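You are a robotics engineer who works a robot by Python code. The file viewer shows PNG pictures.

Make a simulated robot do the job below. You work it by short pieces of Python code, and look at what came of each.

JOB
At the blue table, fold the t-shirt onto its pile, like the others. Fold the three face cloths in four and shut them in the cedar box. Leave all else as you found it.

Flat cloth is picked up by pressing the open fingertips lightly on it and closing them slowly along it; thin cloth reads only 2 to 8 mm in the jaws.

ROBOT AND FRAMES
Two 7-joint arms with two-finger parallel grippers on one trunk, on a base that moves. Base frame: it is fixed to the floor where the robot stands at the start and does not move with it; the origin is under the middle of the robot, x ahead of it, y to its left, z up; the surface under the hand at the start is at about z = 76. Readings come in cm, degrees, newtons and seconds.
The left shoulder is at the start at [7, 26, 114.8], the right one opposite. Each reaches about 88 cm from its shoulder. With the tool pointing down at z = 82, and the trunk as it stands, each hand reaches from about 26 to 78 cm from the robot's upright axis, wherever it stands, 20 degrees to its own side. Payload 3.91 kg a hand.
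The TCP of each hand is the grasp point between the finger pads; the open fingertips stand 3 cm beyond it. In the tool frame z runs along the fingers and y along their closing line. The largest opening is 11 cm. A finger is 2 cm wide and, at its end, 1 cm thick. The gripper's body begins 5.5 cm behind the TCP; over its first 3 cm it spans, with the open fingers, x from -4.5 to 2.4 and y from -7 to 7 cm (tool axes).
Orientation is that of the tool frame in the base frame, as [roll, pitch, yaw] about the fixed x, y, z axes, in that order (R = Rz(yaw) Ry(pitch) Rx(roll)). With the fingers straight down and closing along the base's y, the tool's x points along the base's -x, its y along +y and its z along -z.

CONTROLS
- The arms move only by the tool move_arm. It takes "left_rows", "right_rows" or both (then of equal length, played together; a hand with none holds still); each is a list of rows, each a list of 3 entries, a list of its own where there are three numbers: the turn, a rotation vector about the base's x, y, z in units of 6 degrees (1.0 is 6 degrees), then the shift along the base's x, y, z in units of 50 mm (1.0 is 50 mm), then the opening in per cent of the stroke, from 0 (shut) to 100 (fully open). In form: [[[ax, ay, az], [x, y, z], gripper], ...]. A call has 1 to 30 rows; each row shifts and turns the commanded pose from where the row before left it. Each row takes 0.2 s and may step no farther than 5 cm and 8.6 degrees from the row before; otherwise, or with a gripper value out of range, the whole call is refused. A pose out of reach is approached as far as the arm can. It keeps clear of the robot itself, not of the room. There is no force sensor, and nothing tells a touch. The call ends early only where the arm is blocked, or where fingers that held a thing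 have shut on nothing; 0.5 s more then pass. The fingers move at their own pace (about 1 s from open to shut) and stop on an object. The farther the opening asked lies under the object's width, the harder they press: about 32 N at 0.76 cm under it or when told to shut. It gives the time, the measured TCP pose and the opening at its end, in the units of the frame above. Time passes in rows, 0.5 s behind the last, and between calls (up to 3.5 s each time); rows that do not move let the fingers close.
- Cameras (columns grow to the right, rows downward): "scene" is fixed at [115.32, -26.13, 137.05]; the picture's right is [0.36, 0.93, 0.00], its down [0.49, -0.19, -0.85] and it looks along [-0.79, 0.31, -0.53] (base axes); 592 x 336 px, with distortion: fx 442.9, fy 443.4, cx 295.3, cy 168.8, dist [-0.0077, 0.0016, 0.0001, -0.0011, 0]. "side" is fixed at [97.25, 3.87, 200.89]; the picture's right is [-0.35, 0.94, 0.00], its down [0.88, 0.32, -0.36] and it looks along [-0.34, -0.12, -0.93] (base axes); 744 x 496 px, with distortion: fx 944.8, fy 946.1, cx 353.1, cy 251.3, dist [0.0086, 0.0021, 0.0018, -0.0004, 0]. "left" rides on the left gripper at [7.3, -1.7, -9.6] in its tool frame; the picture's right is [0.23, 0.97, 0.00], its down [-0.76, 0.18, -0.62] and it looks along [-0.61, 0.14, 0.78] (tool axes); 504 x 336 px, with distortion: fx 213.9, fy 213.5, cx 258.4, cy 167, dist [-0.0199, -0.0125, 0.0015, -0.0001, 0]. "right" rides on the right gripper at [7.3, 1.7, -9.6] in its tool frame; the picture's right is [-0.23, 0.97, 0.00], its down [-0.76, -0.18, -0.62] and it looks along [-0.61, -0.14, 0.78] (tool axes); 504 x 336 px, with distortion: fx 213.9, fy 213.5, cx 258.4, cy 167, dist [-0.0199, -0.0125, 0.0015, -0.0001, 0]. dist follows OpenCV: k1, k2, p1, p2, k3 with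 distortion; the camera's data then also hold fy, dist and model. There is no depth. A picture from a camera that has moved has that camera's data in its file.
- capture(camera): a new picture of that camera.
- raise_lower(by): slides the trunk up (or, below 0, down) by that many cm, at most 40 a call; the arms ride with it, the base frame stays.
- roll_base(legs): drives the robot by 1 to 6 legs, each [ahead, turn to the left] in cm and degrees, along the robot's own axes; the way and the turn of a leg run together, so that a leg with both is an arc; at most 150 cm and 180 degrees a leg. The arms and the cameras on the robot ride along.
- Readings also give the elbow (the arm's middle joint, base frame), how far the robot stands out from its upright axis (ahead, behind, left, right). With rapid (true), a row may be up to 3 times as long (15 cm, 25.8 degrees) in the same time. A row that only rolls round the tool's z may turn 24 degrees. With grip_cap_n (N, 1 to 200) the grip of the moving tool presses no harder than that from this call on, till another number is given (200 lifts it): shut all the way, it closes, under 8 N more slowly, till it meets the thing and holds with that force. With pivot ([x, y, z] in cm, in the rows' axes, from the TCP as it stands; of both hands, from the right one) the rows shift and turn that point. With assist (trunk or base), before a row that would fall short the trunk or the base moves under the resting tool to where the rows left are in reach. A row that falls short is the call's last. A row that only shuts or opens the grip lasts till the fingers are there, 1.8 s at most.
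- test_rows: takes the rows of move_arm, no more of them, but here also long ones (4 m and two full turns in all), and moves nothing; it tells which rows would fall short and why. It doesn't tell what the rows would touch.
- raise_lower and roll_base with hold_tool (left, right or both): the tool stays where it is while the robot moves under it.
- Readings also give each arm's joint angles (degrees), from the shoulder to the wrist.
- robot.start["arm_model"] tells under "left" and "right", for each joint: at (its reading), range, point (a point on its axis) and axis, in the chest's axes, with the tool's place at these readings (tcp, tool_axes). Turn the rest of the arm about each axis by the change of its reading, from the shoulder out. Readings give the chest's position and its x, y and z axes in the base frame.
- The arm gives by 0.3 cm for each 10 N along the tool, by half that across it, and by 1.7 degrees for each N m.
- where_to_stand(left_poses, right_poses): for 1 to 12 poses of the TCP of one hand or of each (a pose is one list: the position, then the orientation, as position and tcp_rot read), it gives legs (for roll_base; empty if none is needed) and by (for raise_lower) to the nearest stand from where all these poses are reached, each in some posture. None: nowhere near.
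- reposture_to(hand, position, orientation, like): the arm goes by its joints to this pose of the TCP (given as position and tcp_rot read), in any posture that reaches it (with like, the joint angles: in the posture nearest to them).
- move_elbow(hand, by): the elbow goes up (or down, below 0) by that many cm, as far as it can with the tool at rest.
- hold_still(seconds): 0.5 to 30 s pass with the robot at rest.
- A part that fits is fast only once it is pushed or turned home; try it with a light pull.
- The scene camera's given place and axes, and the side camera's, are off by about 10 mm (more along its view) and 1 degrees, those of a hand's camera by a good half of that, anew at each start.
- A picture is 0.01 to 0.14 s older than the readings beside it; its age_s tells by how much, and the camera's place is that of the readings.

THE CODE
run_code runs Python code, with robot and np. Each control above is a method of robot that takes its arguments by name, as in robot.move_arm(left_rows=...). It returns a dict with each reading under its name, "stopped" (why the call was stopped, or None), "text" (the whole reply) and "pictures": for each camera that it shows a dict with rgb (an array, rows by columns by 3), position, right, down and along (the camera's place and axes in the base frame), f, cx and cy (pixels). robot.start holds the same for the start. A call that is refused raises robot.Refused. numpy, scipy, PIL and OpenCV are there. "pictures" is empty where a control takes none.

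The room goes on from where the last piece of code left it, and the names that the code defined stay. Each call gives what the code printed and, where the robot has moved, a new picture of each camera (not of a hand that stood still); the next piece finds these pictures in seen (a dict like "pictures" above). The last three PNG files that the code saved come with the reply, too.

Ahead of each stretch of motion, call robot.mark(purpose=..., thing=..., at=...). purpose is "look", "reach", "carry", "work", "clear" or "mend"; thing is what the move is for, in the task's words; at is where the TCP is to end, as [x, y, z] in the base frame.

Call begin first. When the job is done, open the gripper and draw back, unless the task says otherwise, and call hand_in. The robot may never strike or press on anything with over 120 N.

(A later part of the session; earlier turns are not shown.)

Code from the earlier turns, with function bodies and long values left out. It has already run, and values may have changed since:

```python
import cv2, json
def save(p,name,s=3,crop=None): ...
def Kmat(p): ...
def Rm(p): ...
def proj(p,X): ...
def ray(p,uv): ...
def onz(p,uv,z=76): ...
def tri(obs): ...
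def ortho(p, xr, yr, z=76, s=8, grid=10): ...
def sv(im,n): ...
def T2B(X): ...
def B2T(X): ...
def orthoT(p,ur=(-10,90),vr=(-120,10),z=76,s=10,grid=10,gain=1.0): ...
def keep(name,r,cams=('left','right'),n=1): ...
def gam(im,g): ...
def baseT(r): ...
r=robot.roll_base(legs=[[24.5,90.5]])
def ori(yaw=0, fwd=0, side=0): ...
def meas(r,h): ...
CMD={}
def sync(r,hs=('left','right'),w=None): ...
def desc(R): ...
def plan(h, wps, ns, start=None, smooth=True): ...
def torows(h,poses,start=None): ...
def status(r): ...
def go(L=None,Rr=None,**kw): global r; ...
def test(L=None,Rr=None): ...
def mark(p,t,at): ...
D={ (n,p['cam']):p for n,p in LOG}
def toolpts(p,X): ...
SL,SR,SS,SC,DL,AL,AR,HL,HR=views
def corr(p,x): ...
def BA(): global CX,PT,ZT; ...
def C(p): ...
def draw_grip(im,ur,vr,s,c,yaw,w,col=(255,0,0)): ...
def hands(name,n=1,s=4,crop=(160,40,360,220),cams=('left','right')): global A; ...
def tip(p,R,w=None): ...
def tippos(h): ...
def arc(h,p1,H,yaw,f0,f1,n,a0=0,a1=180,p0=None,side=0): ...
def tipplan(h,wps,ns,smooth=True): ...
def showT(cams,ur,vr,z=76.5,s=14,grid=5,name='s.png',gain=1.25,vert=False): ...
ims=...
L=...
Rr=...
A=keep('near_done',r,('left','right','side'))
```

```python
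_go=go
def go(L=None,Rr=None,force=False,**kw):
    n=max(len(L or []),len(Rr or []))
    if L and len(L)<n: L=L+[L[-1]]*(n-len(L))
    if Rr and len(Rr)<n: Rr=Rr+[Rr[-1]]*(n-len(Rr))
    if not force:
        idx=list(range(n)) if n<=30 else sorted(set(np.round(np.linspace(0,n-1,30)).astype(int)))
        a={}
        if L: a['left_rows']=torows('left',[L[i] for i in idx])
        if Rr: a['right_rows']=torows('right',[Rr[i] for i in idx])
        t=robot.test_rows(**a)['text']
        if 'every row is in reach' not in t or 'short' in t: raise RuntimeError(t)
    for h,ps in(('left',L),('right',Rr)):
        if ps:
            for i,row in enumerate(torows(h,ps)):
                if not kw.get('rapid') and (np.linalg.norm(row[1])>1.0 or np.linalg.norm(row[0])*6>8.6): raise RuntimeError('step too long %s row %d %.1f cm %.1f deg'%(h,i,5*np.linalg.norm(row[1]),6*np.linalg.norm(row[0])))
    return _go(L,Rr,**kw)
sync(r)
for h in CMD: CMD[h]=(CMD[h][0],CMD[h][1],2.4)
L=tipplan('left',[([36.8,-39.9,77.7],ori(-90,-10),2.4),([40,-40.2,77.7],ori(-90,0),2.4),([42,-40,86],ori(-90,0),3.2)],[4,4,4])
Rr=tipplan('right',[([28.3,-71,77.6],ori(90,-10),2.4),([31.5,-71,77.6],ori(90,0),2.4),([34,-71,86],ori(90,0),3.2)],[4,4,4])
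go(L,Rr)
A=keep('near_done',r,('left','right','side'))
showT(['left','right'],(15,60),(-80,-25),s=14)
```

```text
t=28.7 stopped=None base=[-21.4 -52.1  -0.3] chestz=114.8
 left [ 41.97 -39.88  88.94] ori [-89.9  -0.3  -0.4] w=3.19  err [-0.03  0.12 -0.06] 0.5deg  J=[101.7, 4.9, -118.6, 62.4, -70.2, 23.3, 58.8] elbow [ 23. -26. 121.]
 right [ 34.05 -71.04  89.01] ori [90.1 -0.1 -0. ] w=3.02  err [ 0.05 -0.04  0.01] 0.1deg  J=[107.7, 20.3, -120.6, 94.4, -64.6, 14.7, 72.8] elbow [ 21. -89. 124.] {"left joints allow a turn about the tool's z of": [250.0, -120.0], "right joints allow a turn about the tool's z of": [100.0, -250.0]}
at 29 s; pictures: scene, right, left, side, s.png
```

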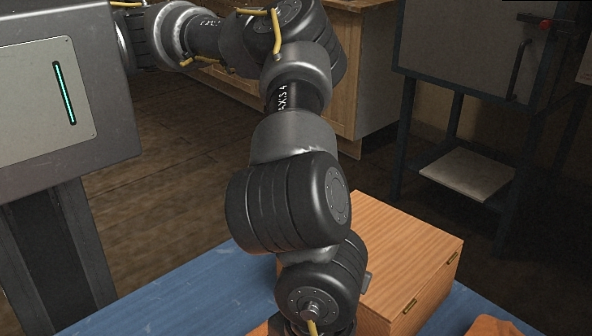

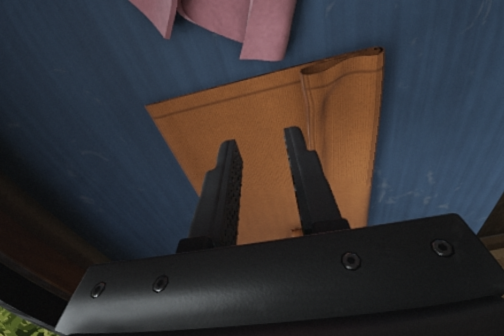

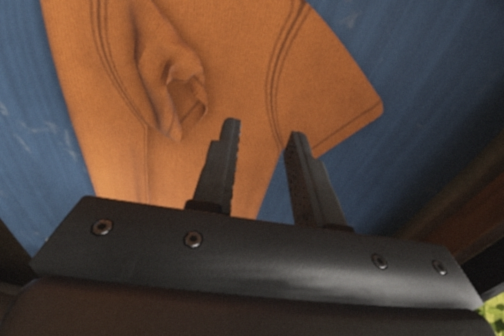

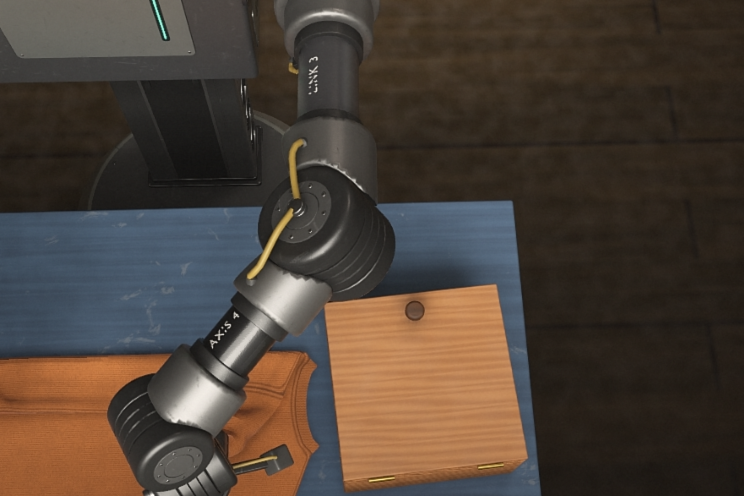

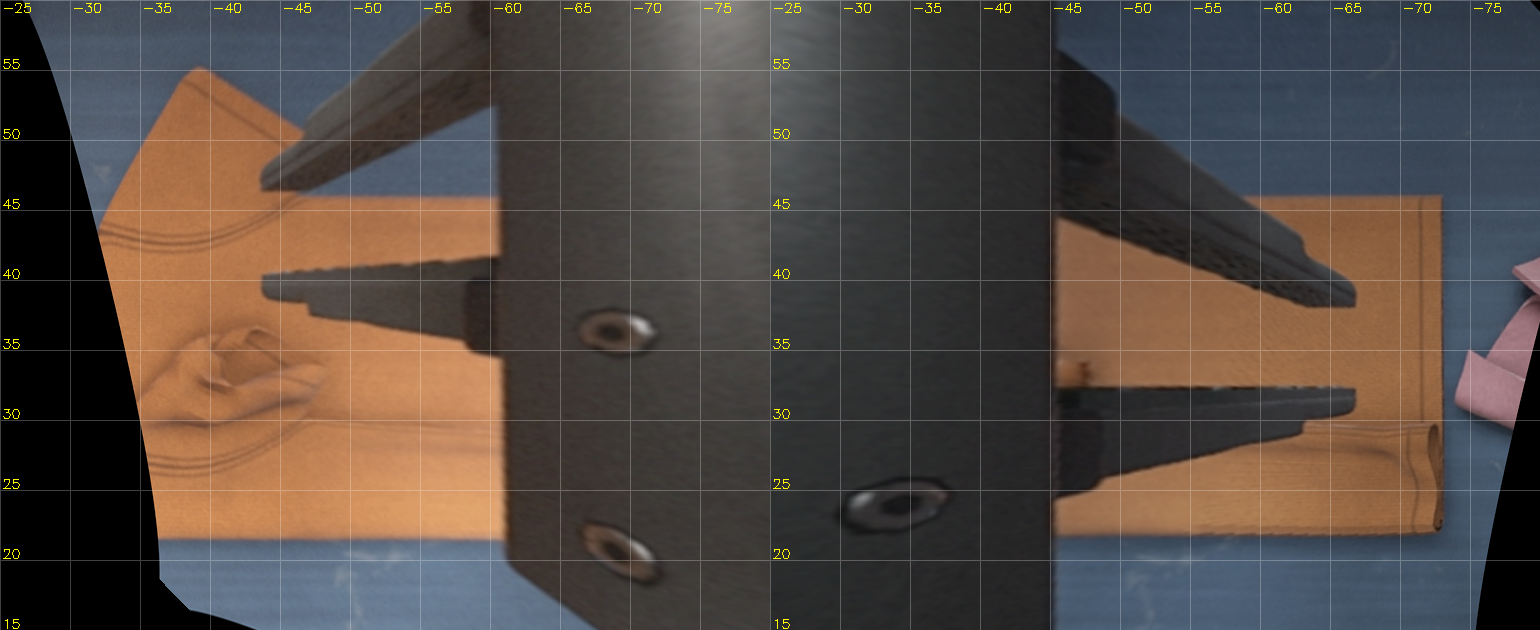

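```python
save(gam(A['left']['rgb'],1.0),'l.png',7,(70,0,270,170))
im=A['left']['rgb'][0:170,70:270].astype(np.float32).mean(2); im=np.clip((im-70)*3.2,0,255).astype(np.uint8)
sv(cv2.resize(im,None,fx=7,fy=7,interpolation=cv2.INTER_CUBIC),'r.png')
```

```text
at 29 s; pictures: l.png, r.png
```

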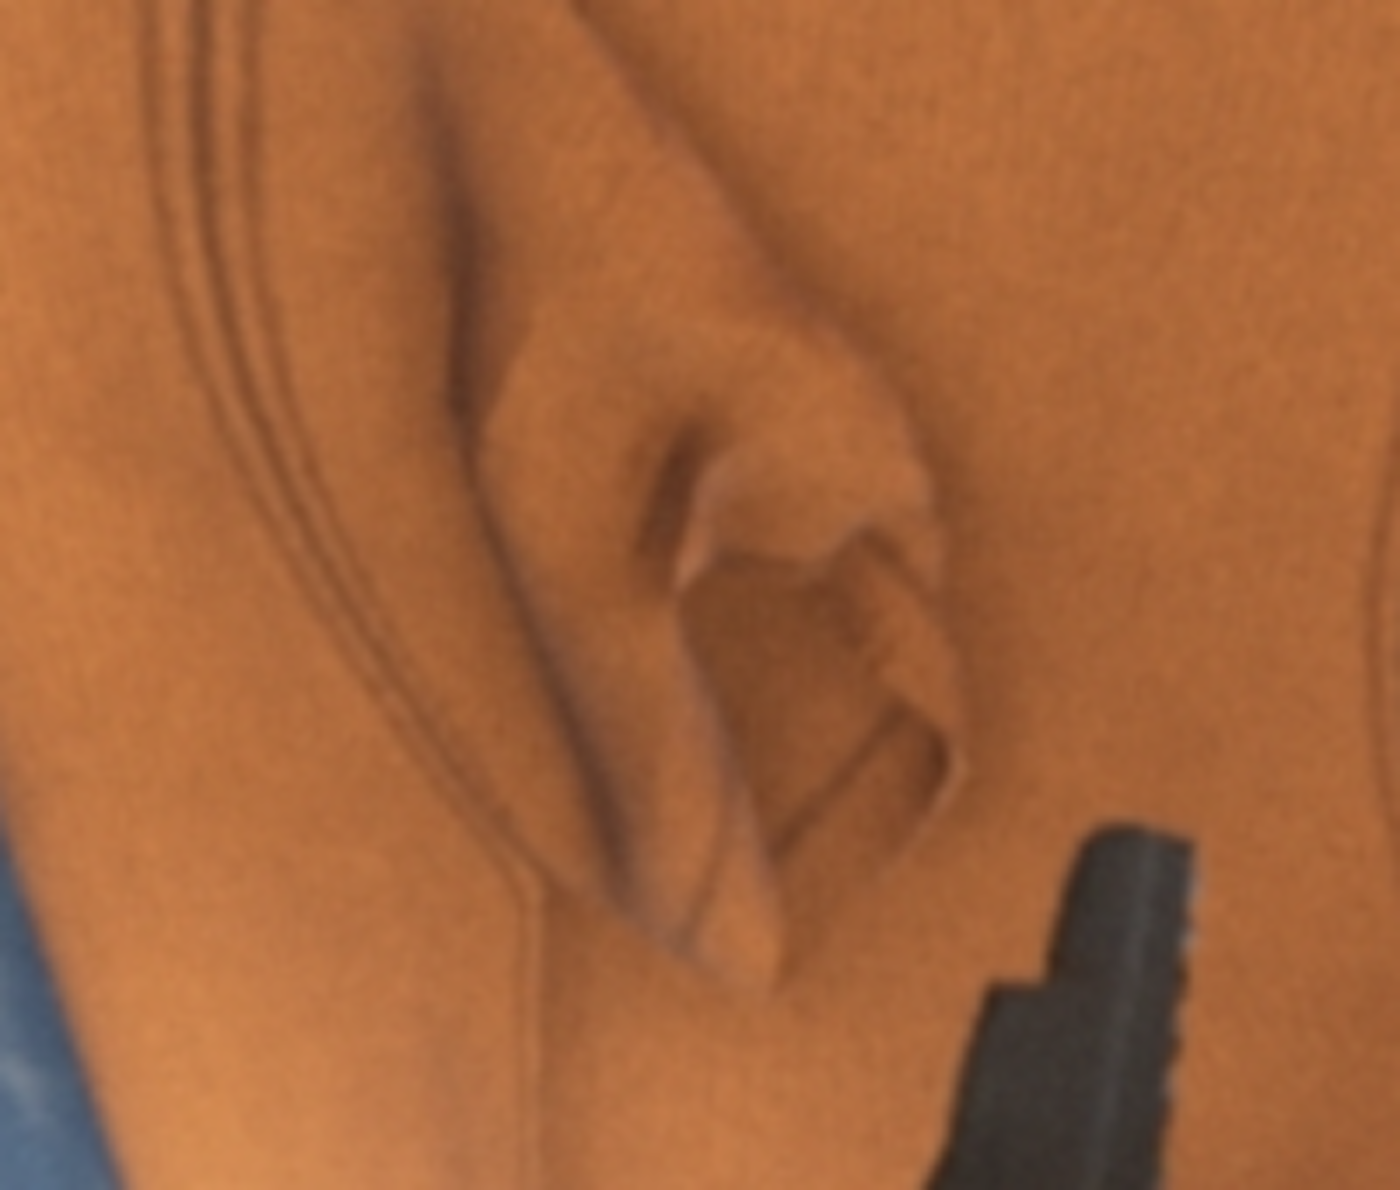

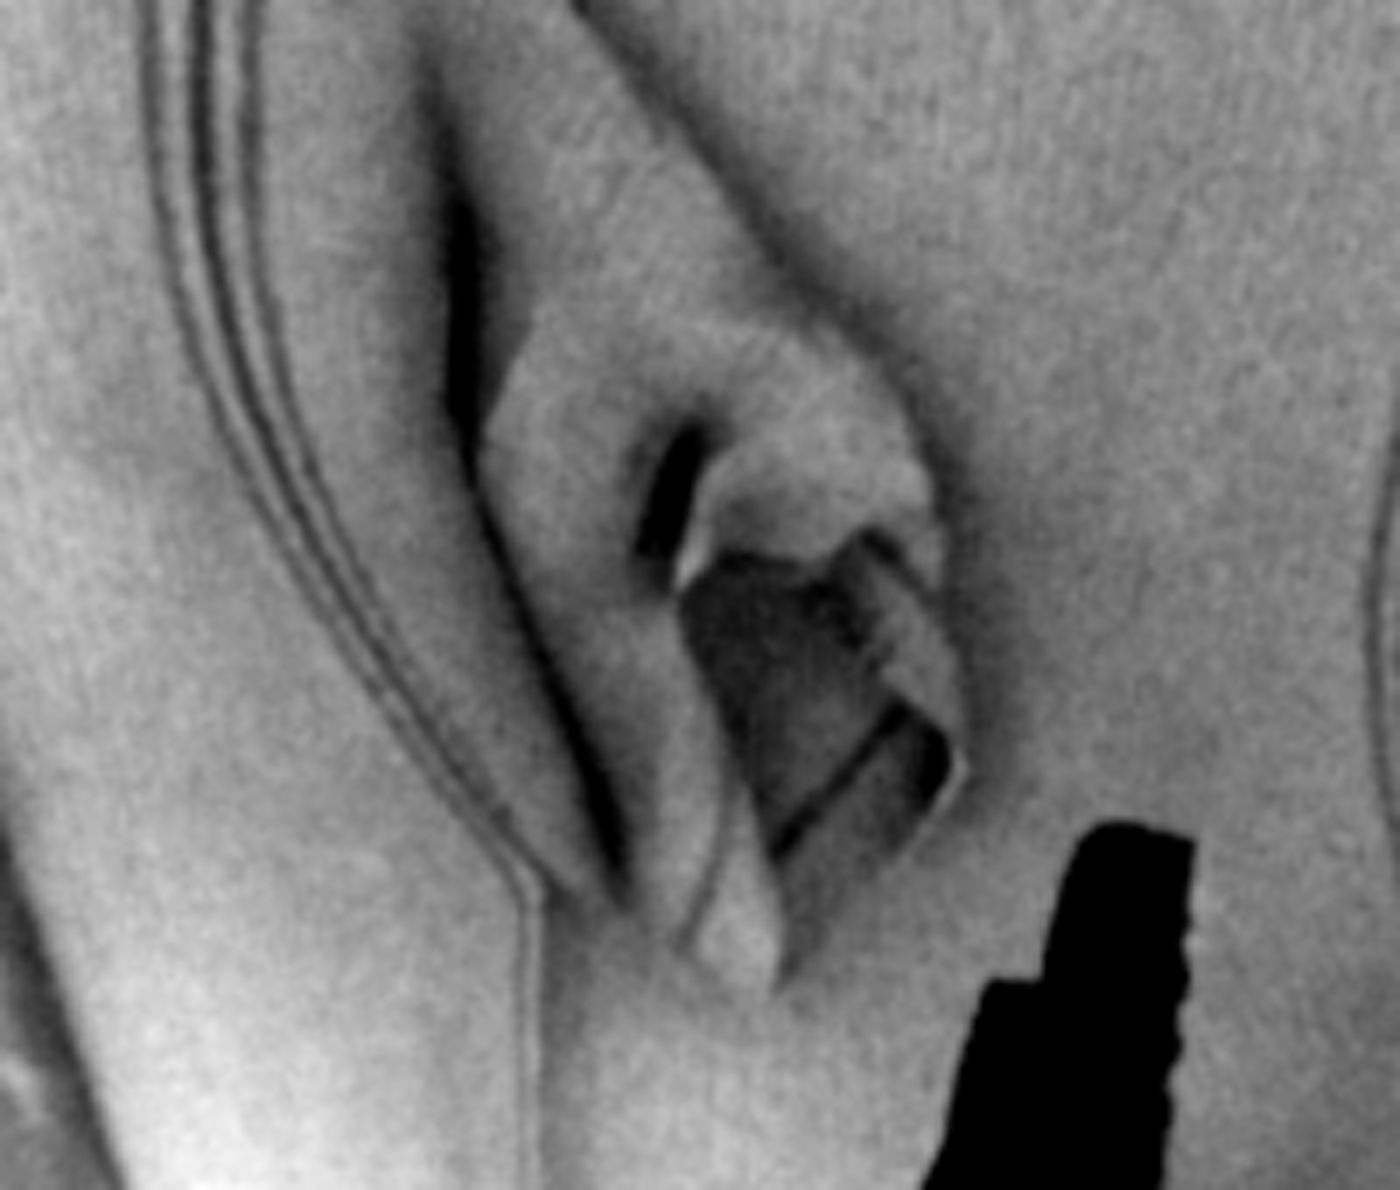

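```python
mark('work','t-shirt',[41,-40,79.9])
L=tipplan('left',[([33,-40,81],None,3.0),([31.9,-40,77.0],None,None),([33.5,-40,76.85],None,None),([40.5,-39.8,76.85],None,None),([43,-39.5,85],None,3.2)],[4,3,2,7,4])
go(L)
A=keep('smooth1',r,('left',))
showT(['left'],(15,60),(-60,-25),s=20,gain=1.0)
```

```text
t=33.3 stopped=None base=[-21.4 -52.1  -0.3] chestz=114.6
 left [ 43.01 -39.43  88.02] ori [-89.8  -0.4  -0.1] w=3.28  err [0.01 0.07 0.02] 0.5deg  J=[100.7, 3.4, -120.6, 57.9, -69.7, 25.1, 56.3] elbow [ 23. -27. 120.]
 right [ 34.05 -70.98  89.02] ori [90.  -0.1 -0. ] w=3.02  err [0.05 0.02 0.02] 0.1deg  J=[107.9, 20.3, -120.6, 94.4, -64.7, 14.9, 72.8] elbow [ 21. -89. 124.] {"left joints allow a turn about the tool's z of": [250.0, -120.0]}
at 33 s; pictures: scene, left, side, s.png
```

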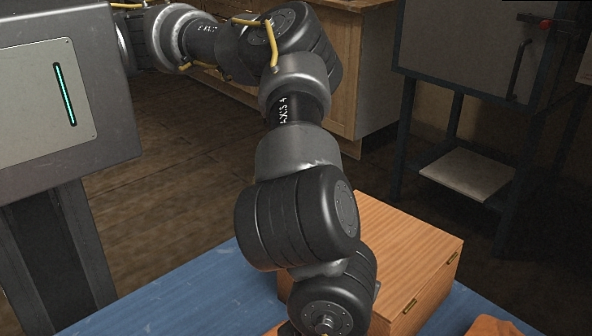

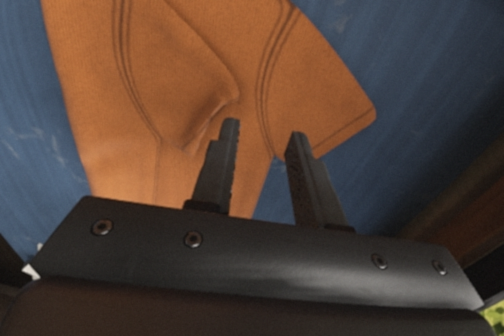

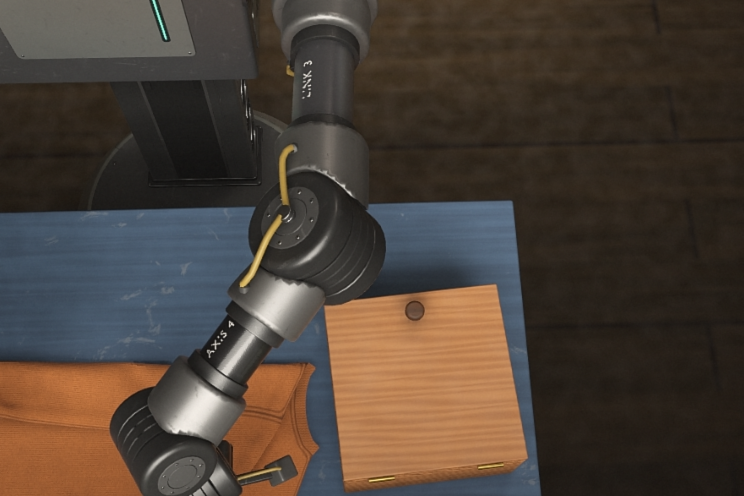

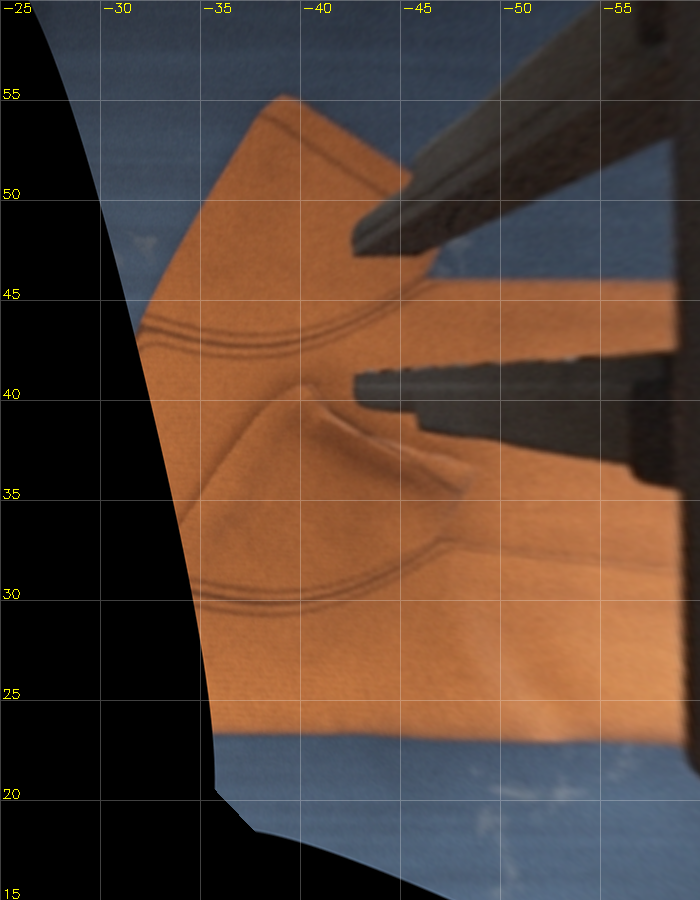

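```python
mark('mend','t-shirt',[25.5,-42,79.45])
L=tipplan('left',[([33,-42,80.5],None,3.2),([30.6,-42,77.2],None,None),([30.5,-42,76.48],None,None),([28.5,-42,76.48],None,None)],[4,3,3,4])
go(L)
A=keep('smooth2',r,('left','side'))
showT(['left','side'],(15,50),(-70,-25),s=16,gain=1.0)
```

```text
t=36.6 stopped=None base=[-21.4 -52.1  -0.3] chestz=115.1
 left [ 28.51 -41.91  79.53] ori [-89.8  -0.3  -0.3] w=3.19  err [0.01 0.09 0.05] 0.5deg  J=[91.9, 12.5, -112.6, 96.2, -67.5, -0.2, 83.5] elbow [ 23. -21. 115.]
 right [ 34.03 -70.99  89.03] ori [90. -0.  0.] w=3.02  err [0.03 0.01 0.03] 0.0deg  J=[107.4, 20.2, -120.7, 94.3, -64.4, 14.5, 72.8] elbow [ 21. -89. 124.] {"left joints allow a turn about the tool's z of": [270.0, -90.0]}
at 37 s; pictures: scene, left, side, s.png
```

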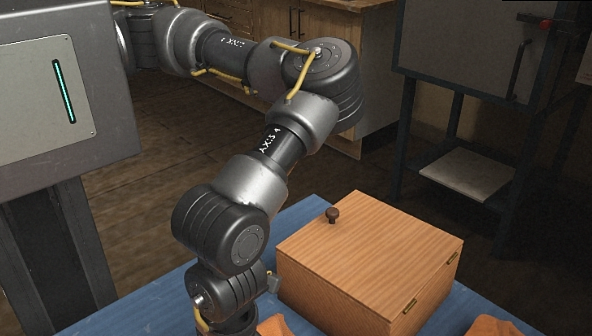

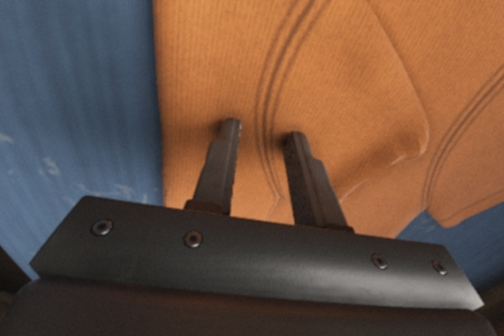

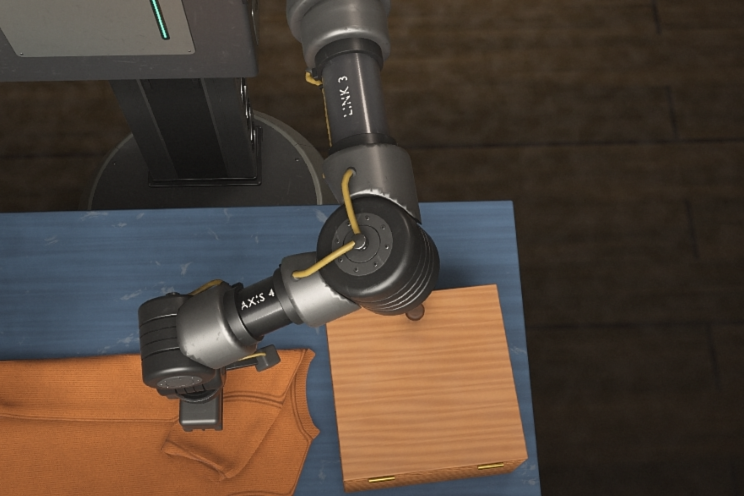

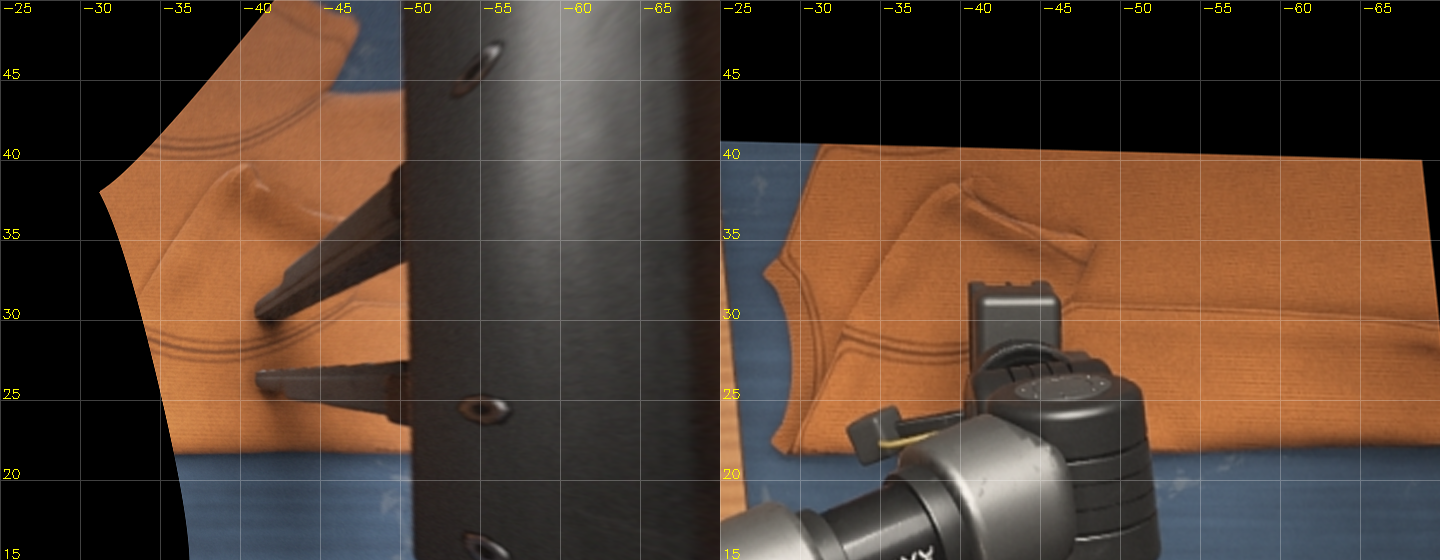

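```python
mark('mend','t-shirt',[28.5,-42,79.6])
L=tipplan('left',[([28.5,-42,76.58],None,3.2),(None,None,0),(None,None,0),([28.0,-42,78.3],None,0)],[1,7,1,3],smooth=False)
go(L)
A=keep('smooth3',r,('left','side'))
save(A['left'],'l.png',3)
```

```text
t=41.3 stopped=None base=[-21.4 -52.1  -0.3] chestz=115.1
 left [ 27.96 -41.93  81.29] ori [-89.8  -0.4  -0.3] w=0.34  err [-0.04  0.07 -0.01] 0.5deg  J=[93.5, 13.1, -111.3, 98.8, -69.0, 0.8, 85.5] elbow [ 23. -20. 116.]
 right [ 34.03 -70.99  89.03] ori [90. -0.  0.] w=3.02  err [0.03 0.01 0.03] 0.0deg  J=[107.4, 20.2, -120.7, 94.3, -64.4, 14.5, 72.8] elbow [ 21. -89. 124.] {"left joints allow a turn about the tool's z of": [270.0, -90.0]}
at 41 s; pictures: scene, left, side, l.png
```

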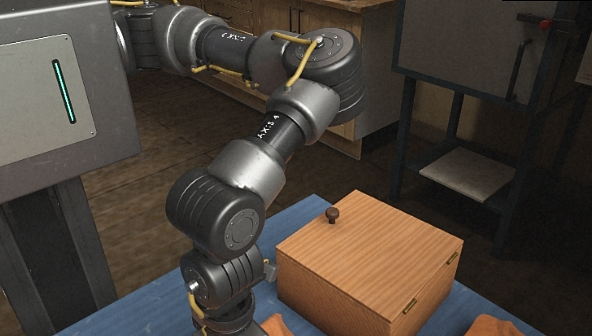

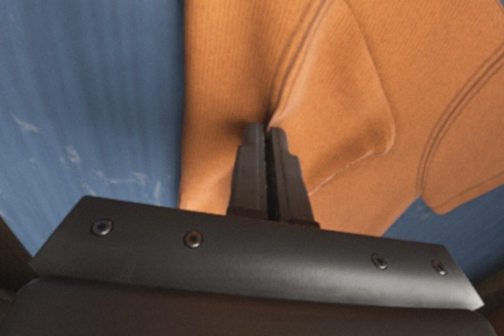

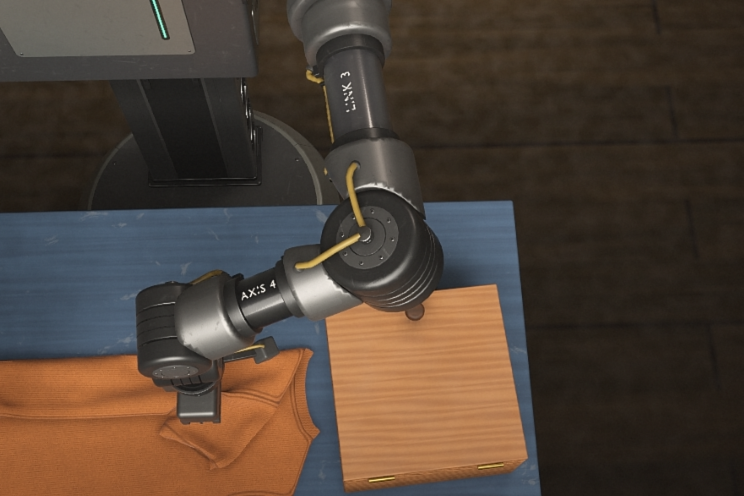

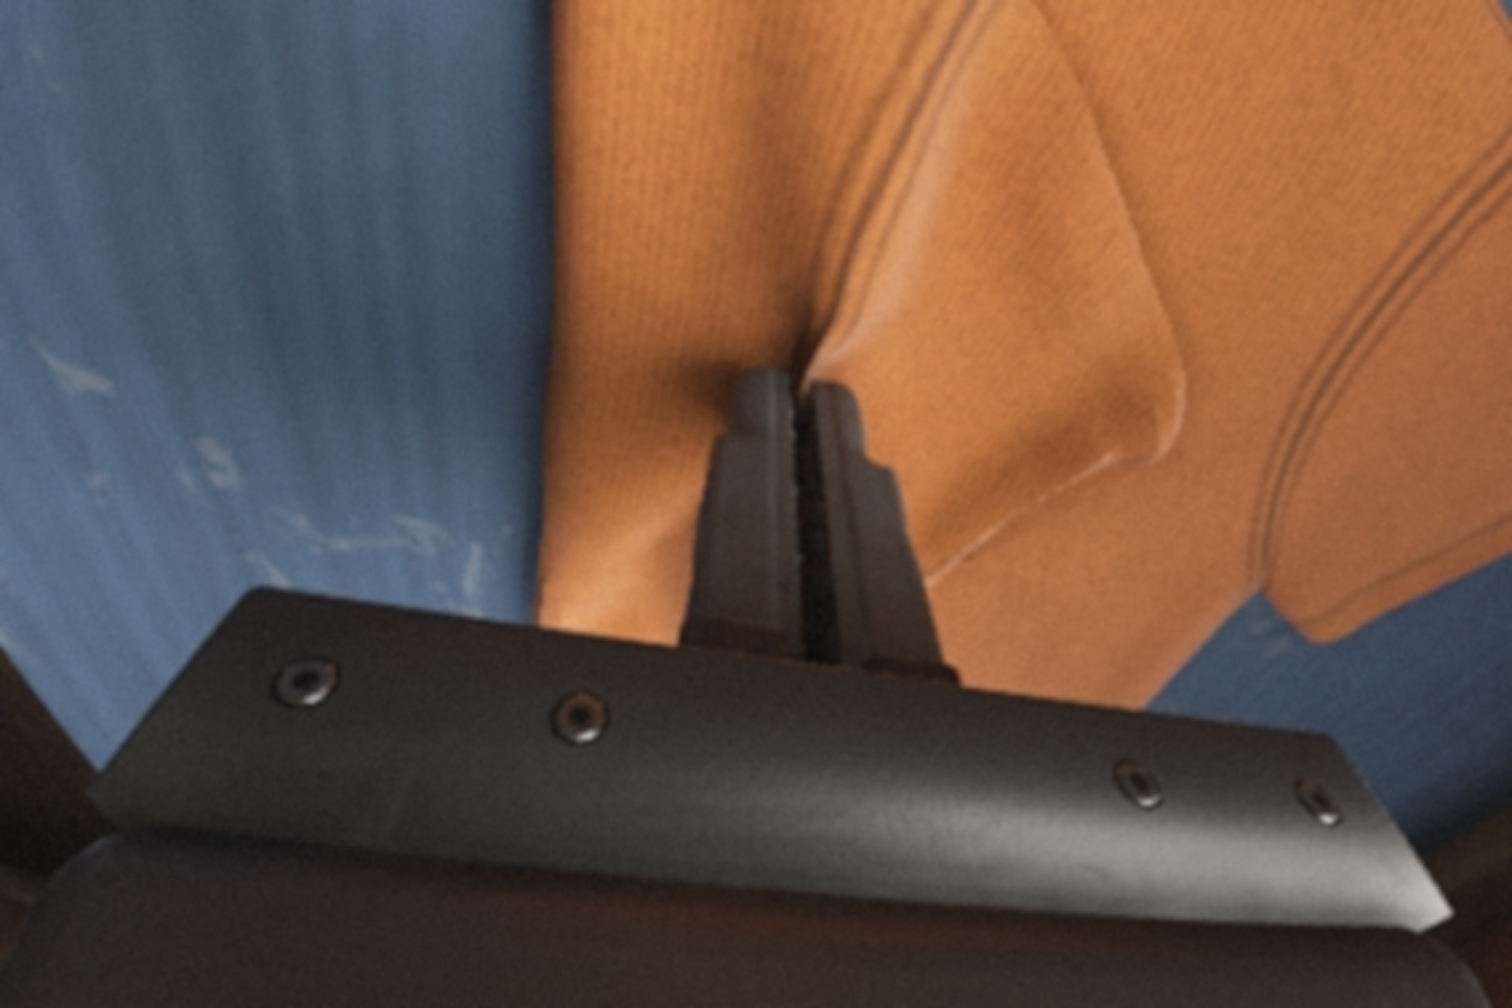

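```python
L=tipplan('left',[([26,-42,79.6],None,0),([23.6,-42,79.0],None,0),([23.0,-42,77.6],None,0)],[3,3,3])
go(L)
A=keep('smooth4',r,('left','side'))
showT(['left','side'],(12,50),(-70,-25),s=16,gain=1.0)
```

```text
t=43.7 stopped=None base=[-21.4 -52.1  -0.3] chestz=114.8
 left [ 22.95 -41.92  80.61] ori [-89.8  -0.4  -0.3] w=0.34  err [-0.05  0.08  0.01] 0.5deg  J=[93.0, 13.9, -111.3, 110.0, -69.3, -3.8, 95.2] elbow [ 23. -20. 116.]
 right [ 34.02 -70.99  89.04] ori [90. -0.  0.] w=3.02  err [0.02 0.01 0.04] 0.0deg  J=[107.7, 20.2, -120.6, 94.4, -64.6, 14.8, 72.8] elbow [ 21. -89. 124.] {"left joints allow a turn about the tool's z of": [270.0, -80.0]}
at 44 s; pictures: scene, left, side, s.png
```

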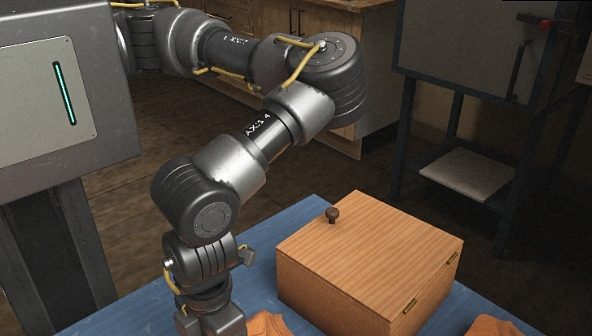

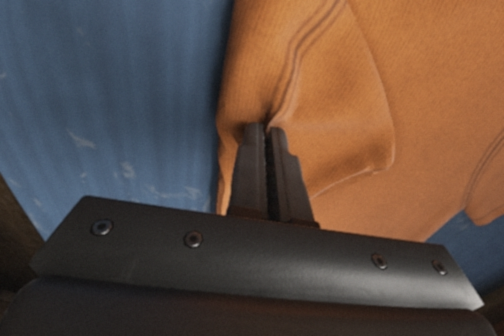

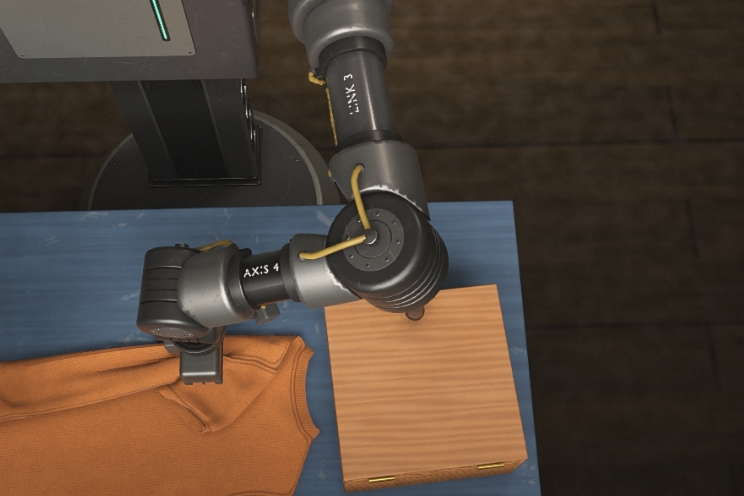

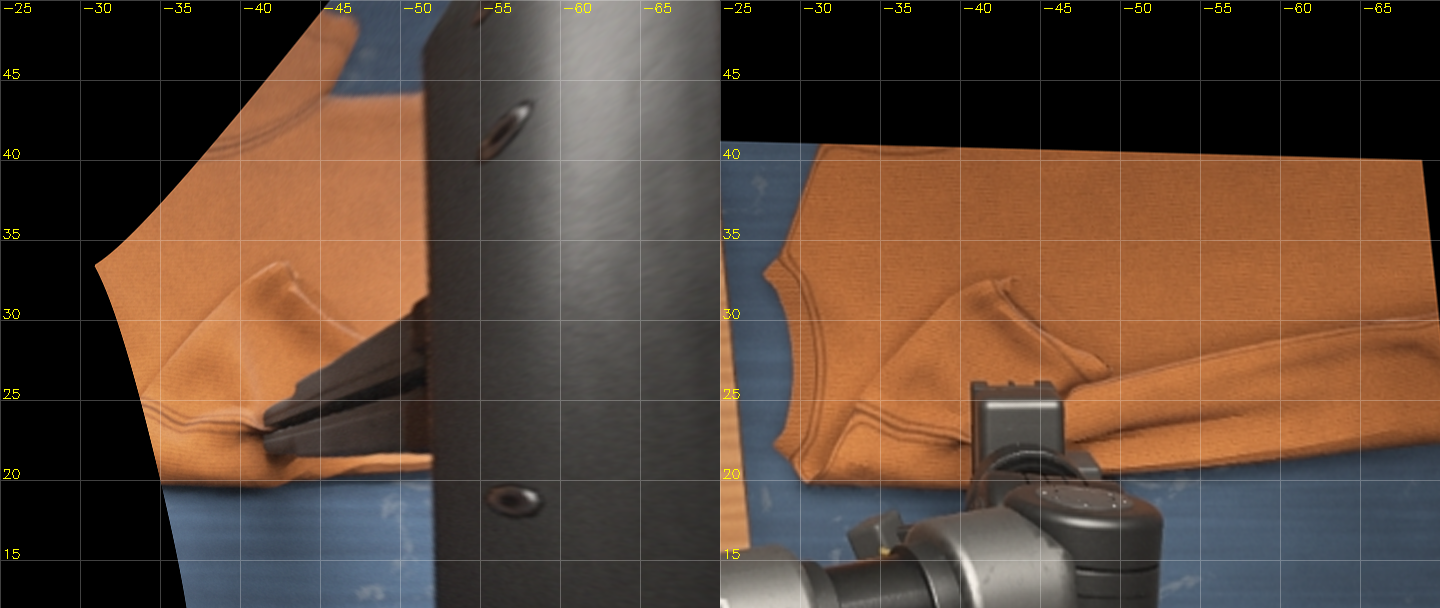

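```python
mark('clear','t-shirt',[38,-40,90])
L=tipplan('left',[([23.0,-42,77.9],None,3.0),([24,-42,82],None,3.2),([38,-40,87],None,3.2)],[3,3,5])
go(L)
A=keep('near_final',r,('left','side'))
showT(['left','side'],(12,56),(-70,-25),s=16,gain=1.0)
mark('reach','t-shirt',[45,-40,90])
r=robot.roll_base(legs=[[7,0]]); sync(r); status(r)
A=keep('far_hover0',r,('left','right','side'))
showT(['left','right'],(12,60),(-80,-25),s=14,gain=1.1,name='r.png')
```

```text
t=51.2 stopped=None base=[-21.4 -52.1  -0.3] chestz=114.7
 left [ 38.   -39.95  90.01] ori [-89.7  -0.5  -0. ] w=3.04  err [-0.    0.05  0.01] 0.6deg  J=[104.8, 9.4, -116.4, 77.6, -69.7, 19.7, 68.5] elbow [ 22. -23. 123.]
 right [ 34.07 -71.02  89.  ] ori [90.  -0.1 -0. ] w=3.02  err [ 0.07 -0.02  0.  ] 0.1deg  J=[107.9, 20.3, -120.6, 94.4, -64.7, 14.9, 72.8] elbow [ 21. -89. 124.] {"left joints allow a turn about the tool's z of": [250.0, -110.0]}
t=52.9 stopped=None base=[-14.  -51.9   0.1] chestz=114.7
 left [ 45.1  -39.94  90.1 ] ori [-89.7  -0.2  -0. ] w=3.04  err [0. 0. 0.] 0.0deg  J=[104.8, 9.5, -116.4, 77.8, -69.7, 19.5, 68.7] elbow [ 30. -23. 123.]
 right [ 41.19 -71.    89.1 ] ori [90. -0.  0.] w=3.02  err [0. 0. 0.] 0.0deg  J=[107.9, 20.2, -120.6, 94.3, -64.7, 15.0, 72.8] elbow [ 28. -89. 124.]
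at 53 s; pictures: scene, right, left, side, s.png, r.png
```

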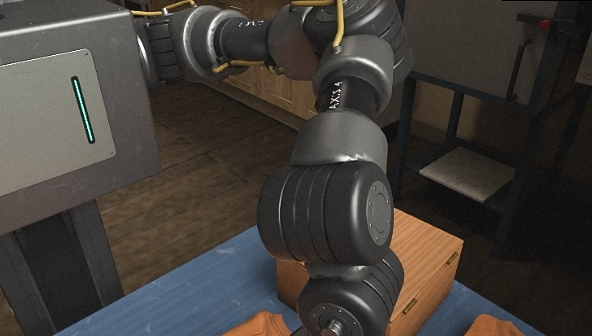

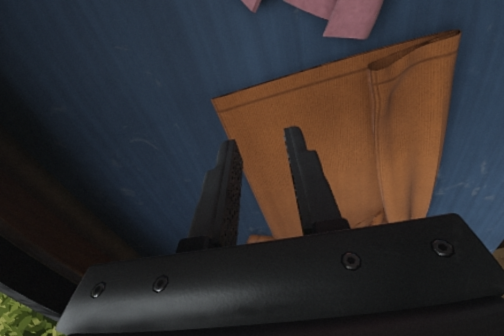

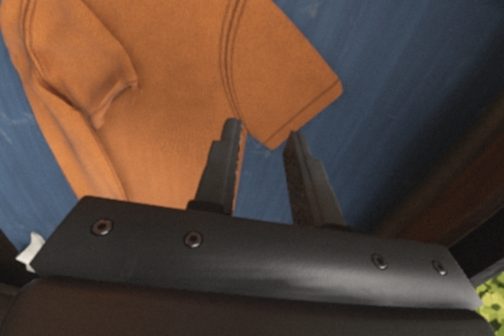

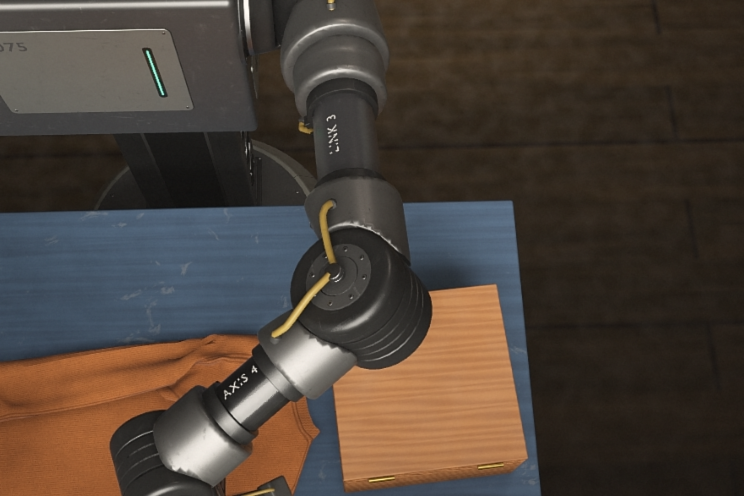

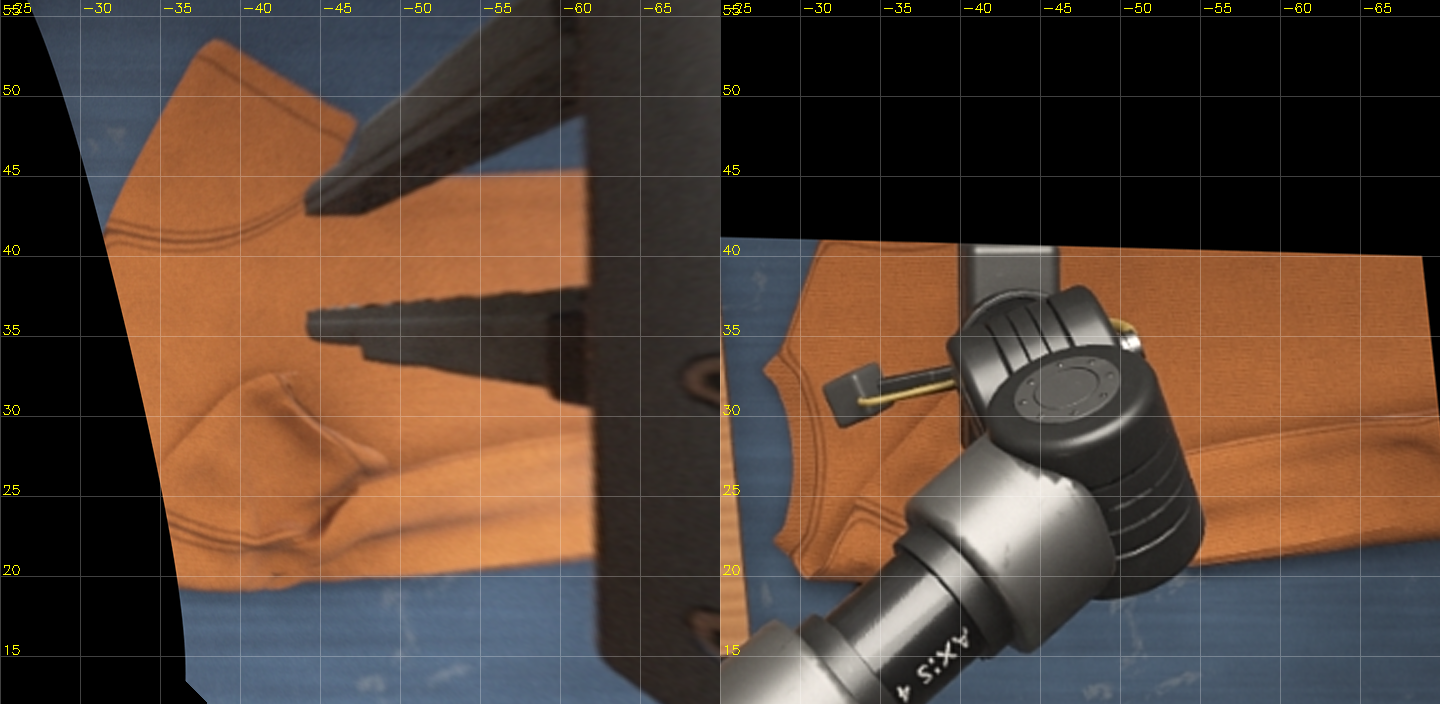

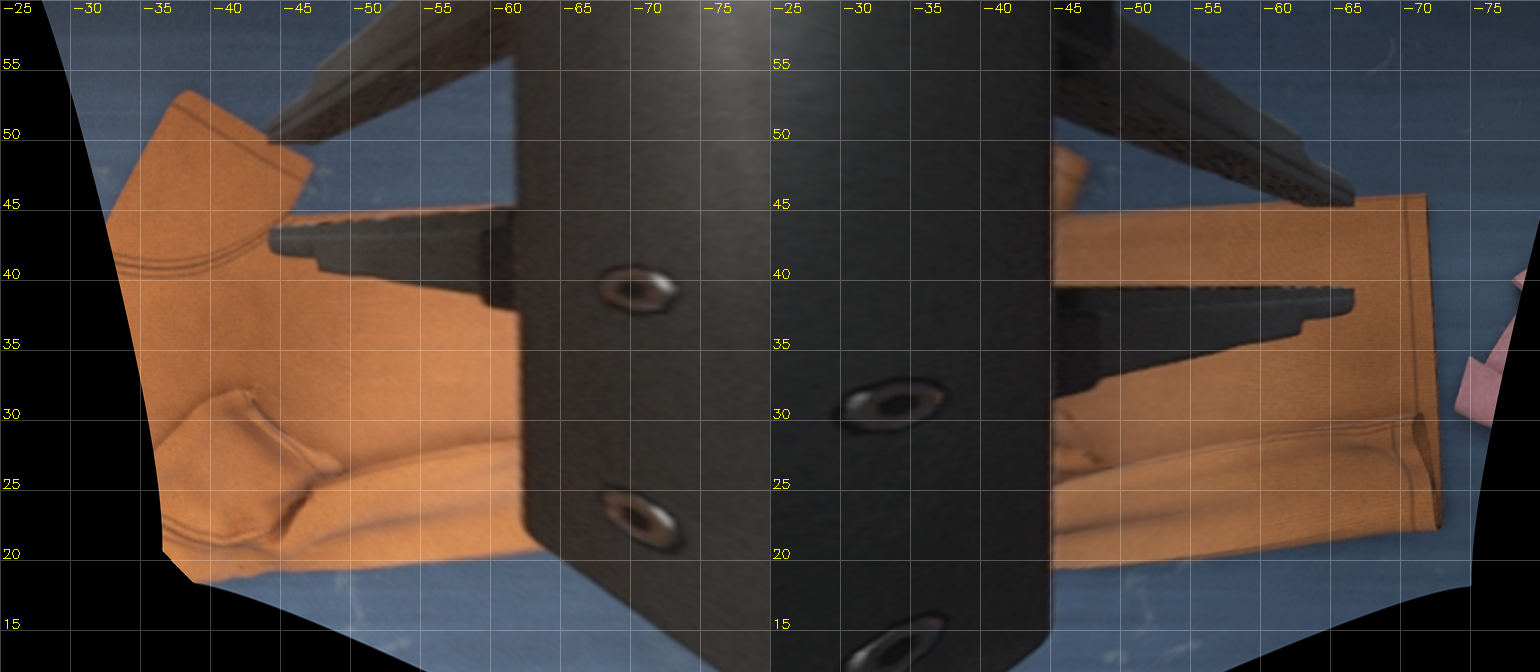

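```python
mark('reach','t-shirt',[52.2,-38.5,79.05])
L=plan('left',[([52.2,-38.5,82],ori(-86),2.6),([52.2,-38.5,79.05],None,None)],[5,4])
Rr=plan('right',[([44.85,-70.1,82],ori(94),2.6),([44.85,-70.1,79.05],None,None)],[5,4])
go(L,Rr)
hands('far_touch')
```

```text
t=55.4 stopped=None base=[-14.  -51.9   0.1] chestz=114.7
 left [ 52.28 -38.48  79.19] ori [-85.9  -0.    0.1] w=2.54  err [0.08 0.02 0.14] 0.1deg  J=[90.5, -1.7, -128.0, 42.2, -62.8, 27.5, 54.6] elbow [ 31. -30. 113.]
 right [ 44.96 -70.09  79.22] ori [94.1 -0.3 -0.1] w=2.50  err [0.11 0.01 0.17] 0.3deg  J=[96.0, 13.9, -124.6, 77.1, -58.9, 13.0, 60.8] elbow [ 30. -85. 117.] {"left joints allow a turn about the tool's z of": [240.0, -150.0], "right joints allow a turn about the tool's z of": [120.0, -240.0]}
at 55 s; pictures: scene, right, left, side, h.png
```

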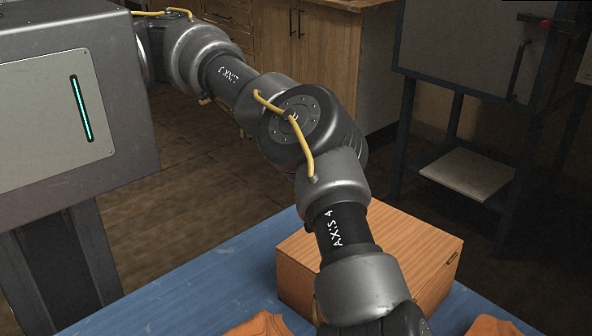

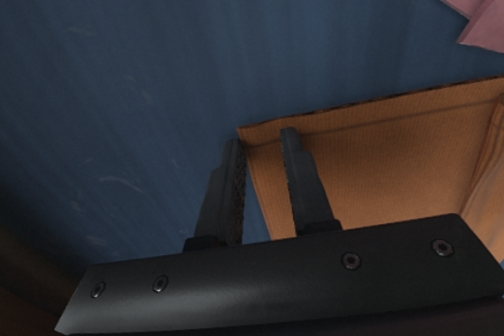

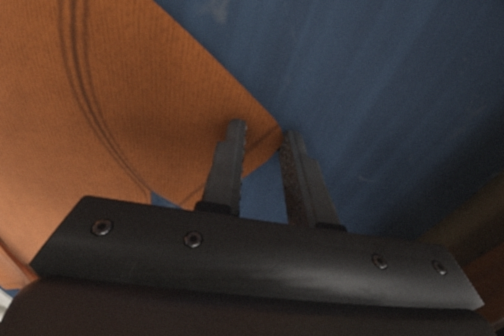

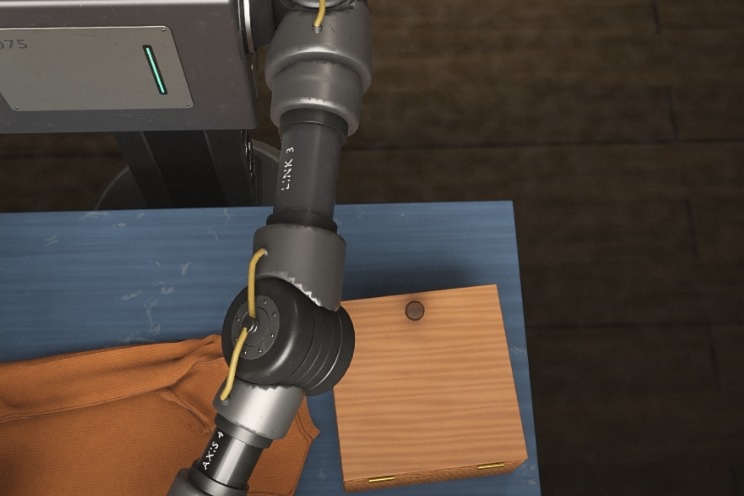

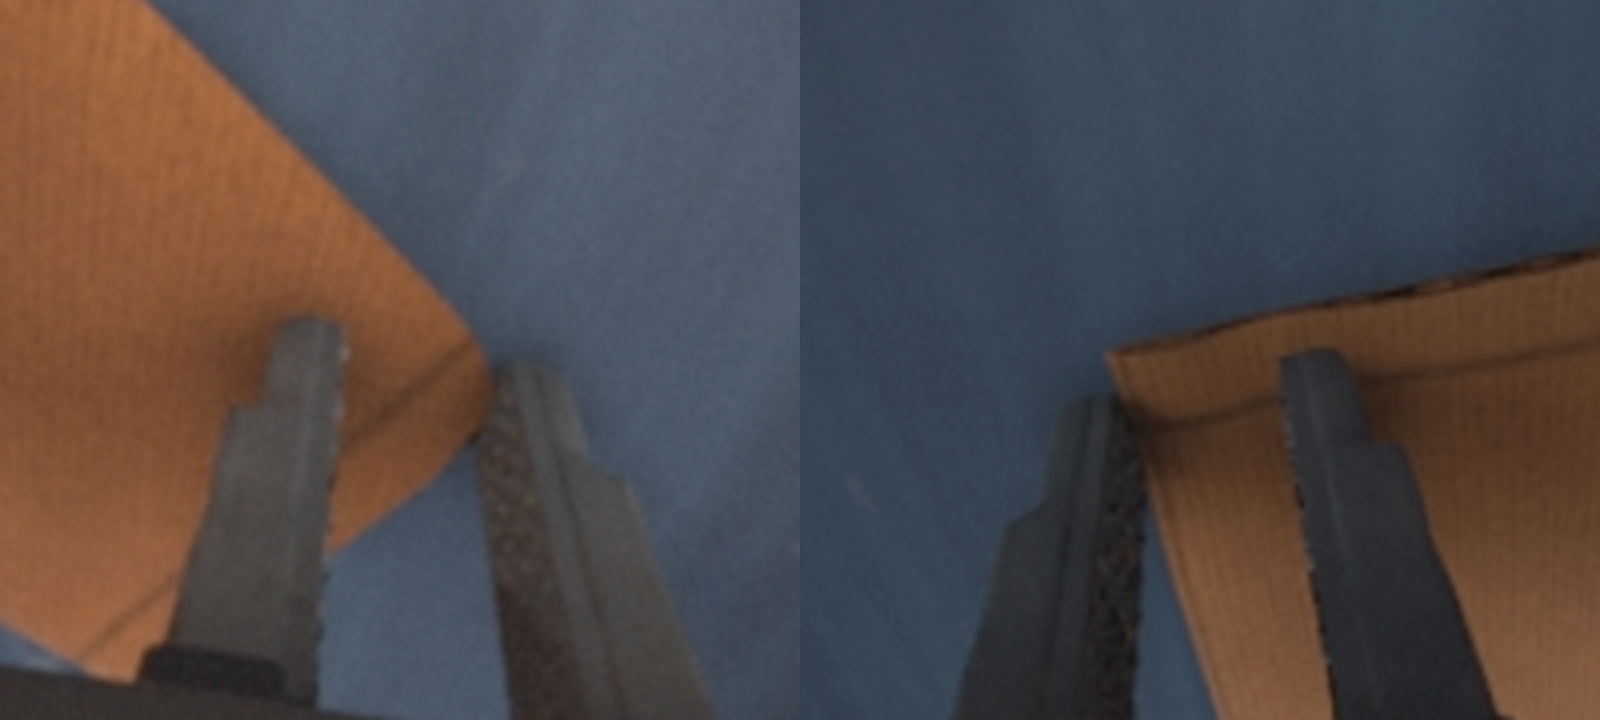

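```python
mark('work','t-shirt',[51.2,-38.5,79.05])
L=plan('left',[(None,None,2.15),([51.3,-38.55,79.05],None,0),([51.15,-38.55,79.05],None,0)],[1,5,1],smooth=False)
Rr=plan('right',[(None,None,2.15),([43.95,-70.15,79.05],None,0),([43.8,-70.15,79.05],None,0)],[1,5,1],smooth=False)
go(L,Rr)
hands('far_pinch')
```

```text
t=57.4 stopped=None base=[-14.  -51.9   0.1] chestz=115.1
 left [ 51.3  -38.54  79.19] ori [-86.    0.   -0.1] w=0.20  err [0.15 0.01 0.14] 0.1deg  J=[90.6, 0.6, -125.4, 47.4, -62.8, 23.7, 56.5] elbow [ 31. -28. 114.]
 right [ 43.94 -70.16  79.23] ori [94.2  0.1 -0.2] w=0.40  err [ 0.14 -0.01  0.18] 0.3deg  J=[96.3, 14.9, -125.1, 80.7, -57.8, 11.0, 62.9] elbow [ 30. -85. 117.] {"left joints allow a turn about the tool's z of": [240.0, -140.0], "right joints allow a turn about the tool's z of": [120.0, -240.0]}
at 57 s; pictures: scene, right, left, side, h.png
```

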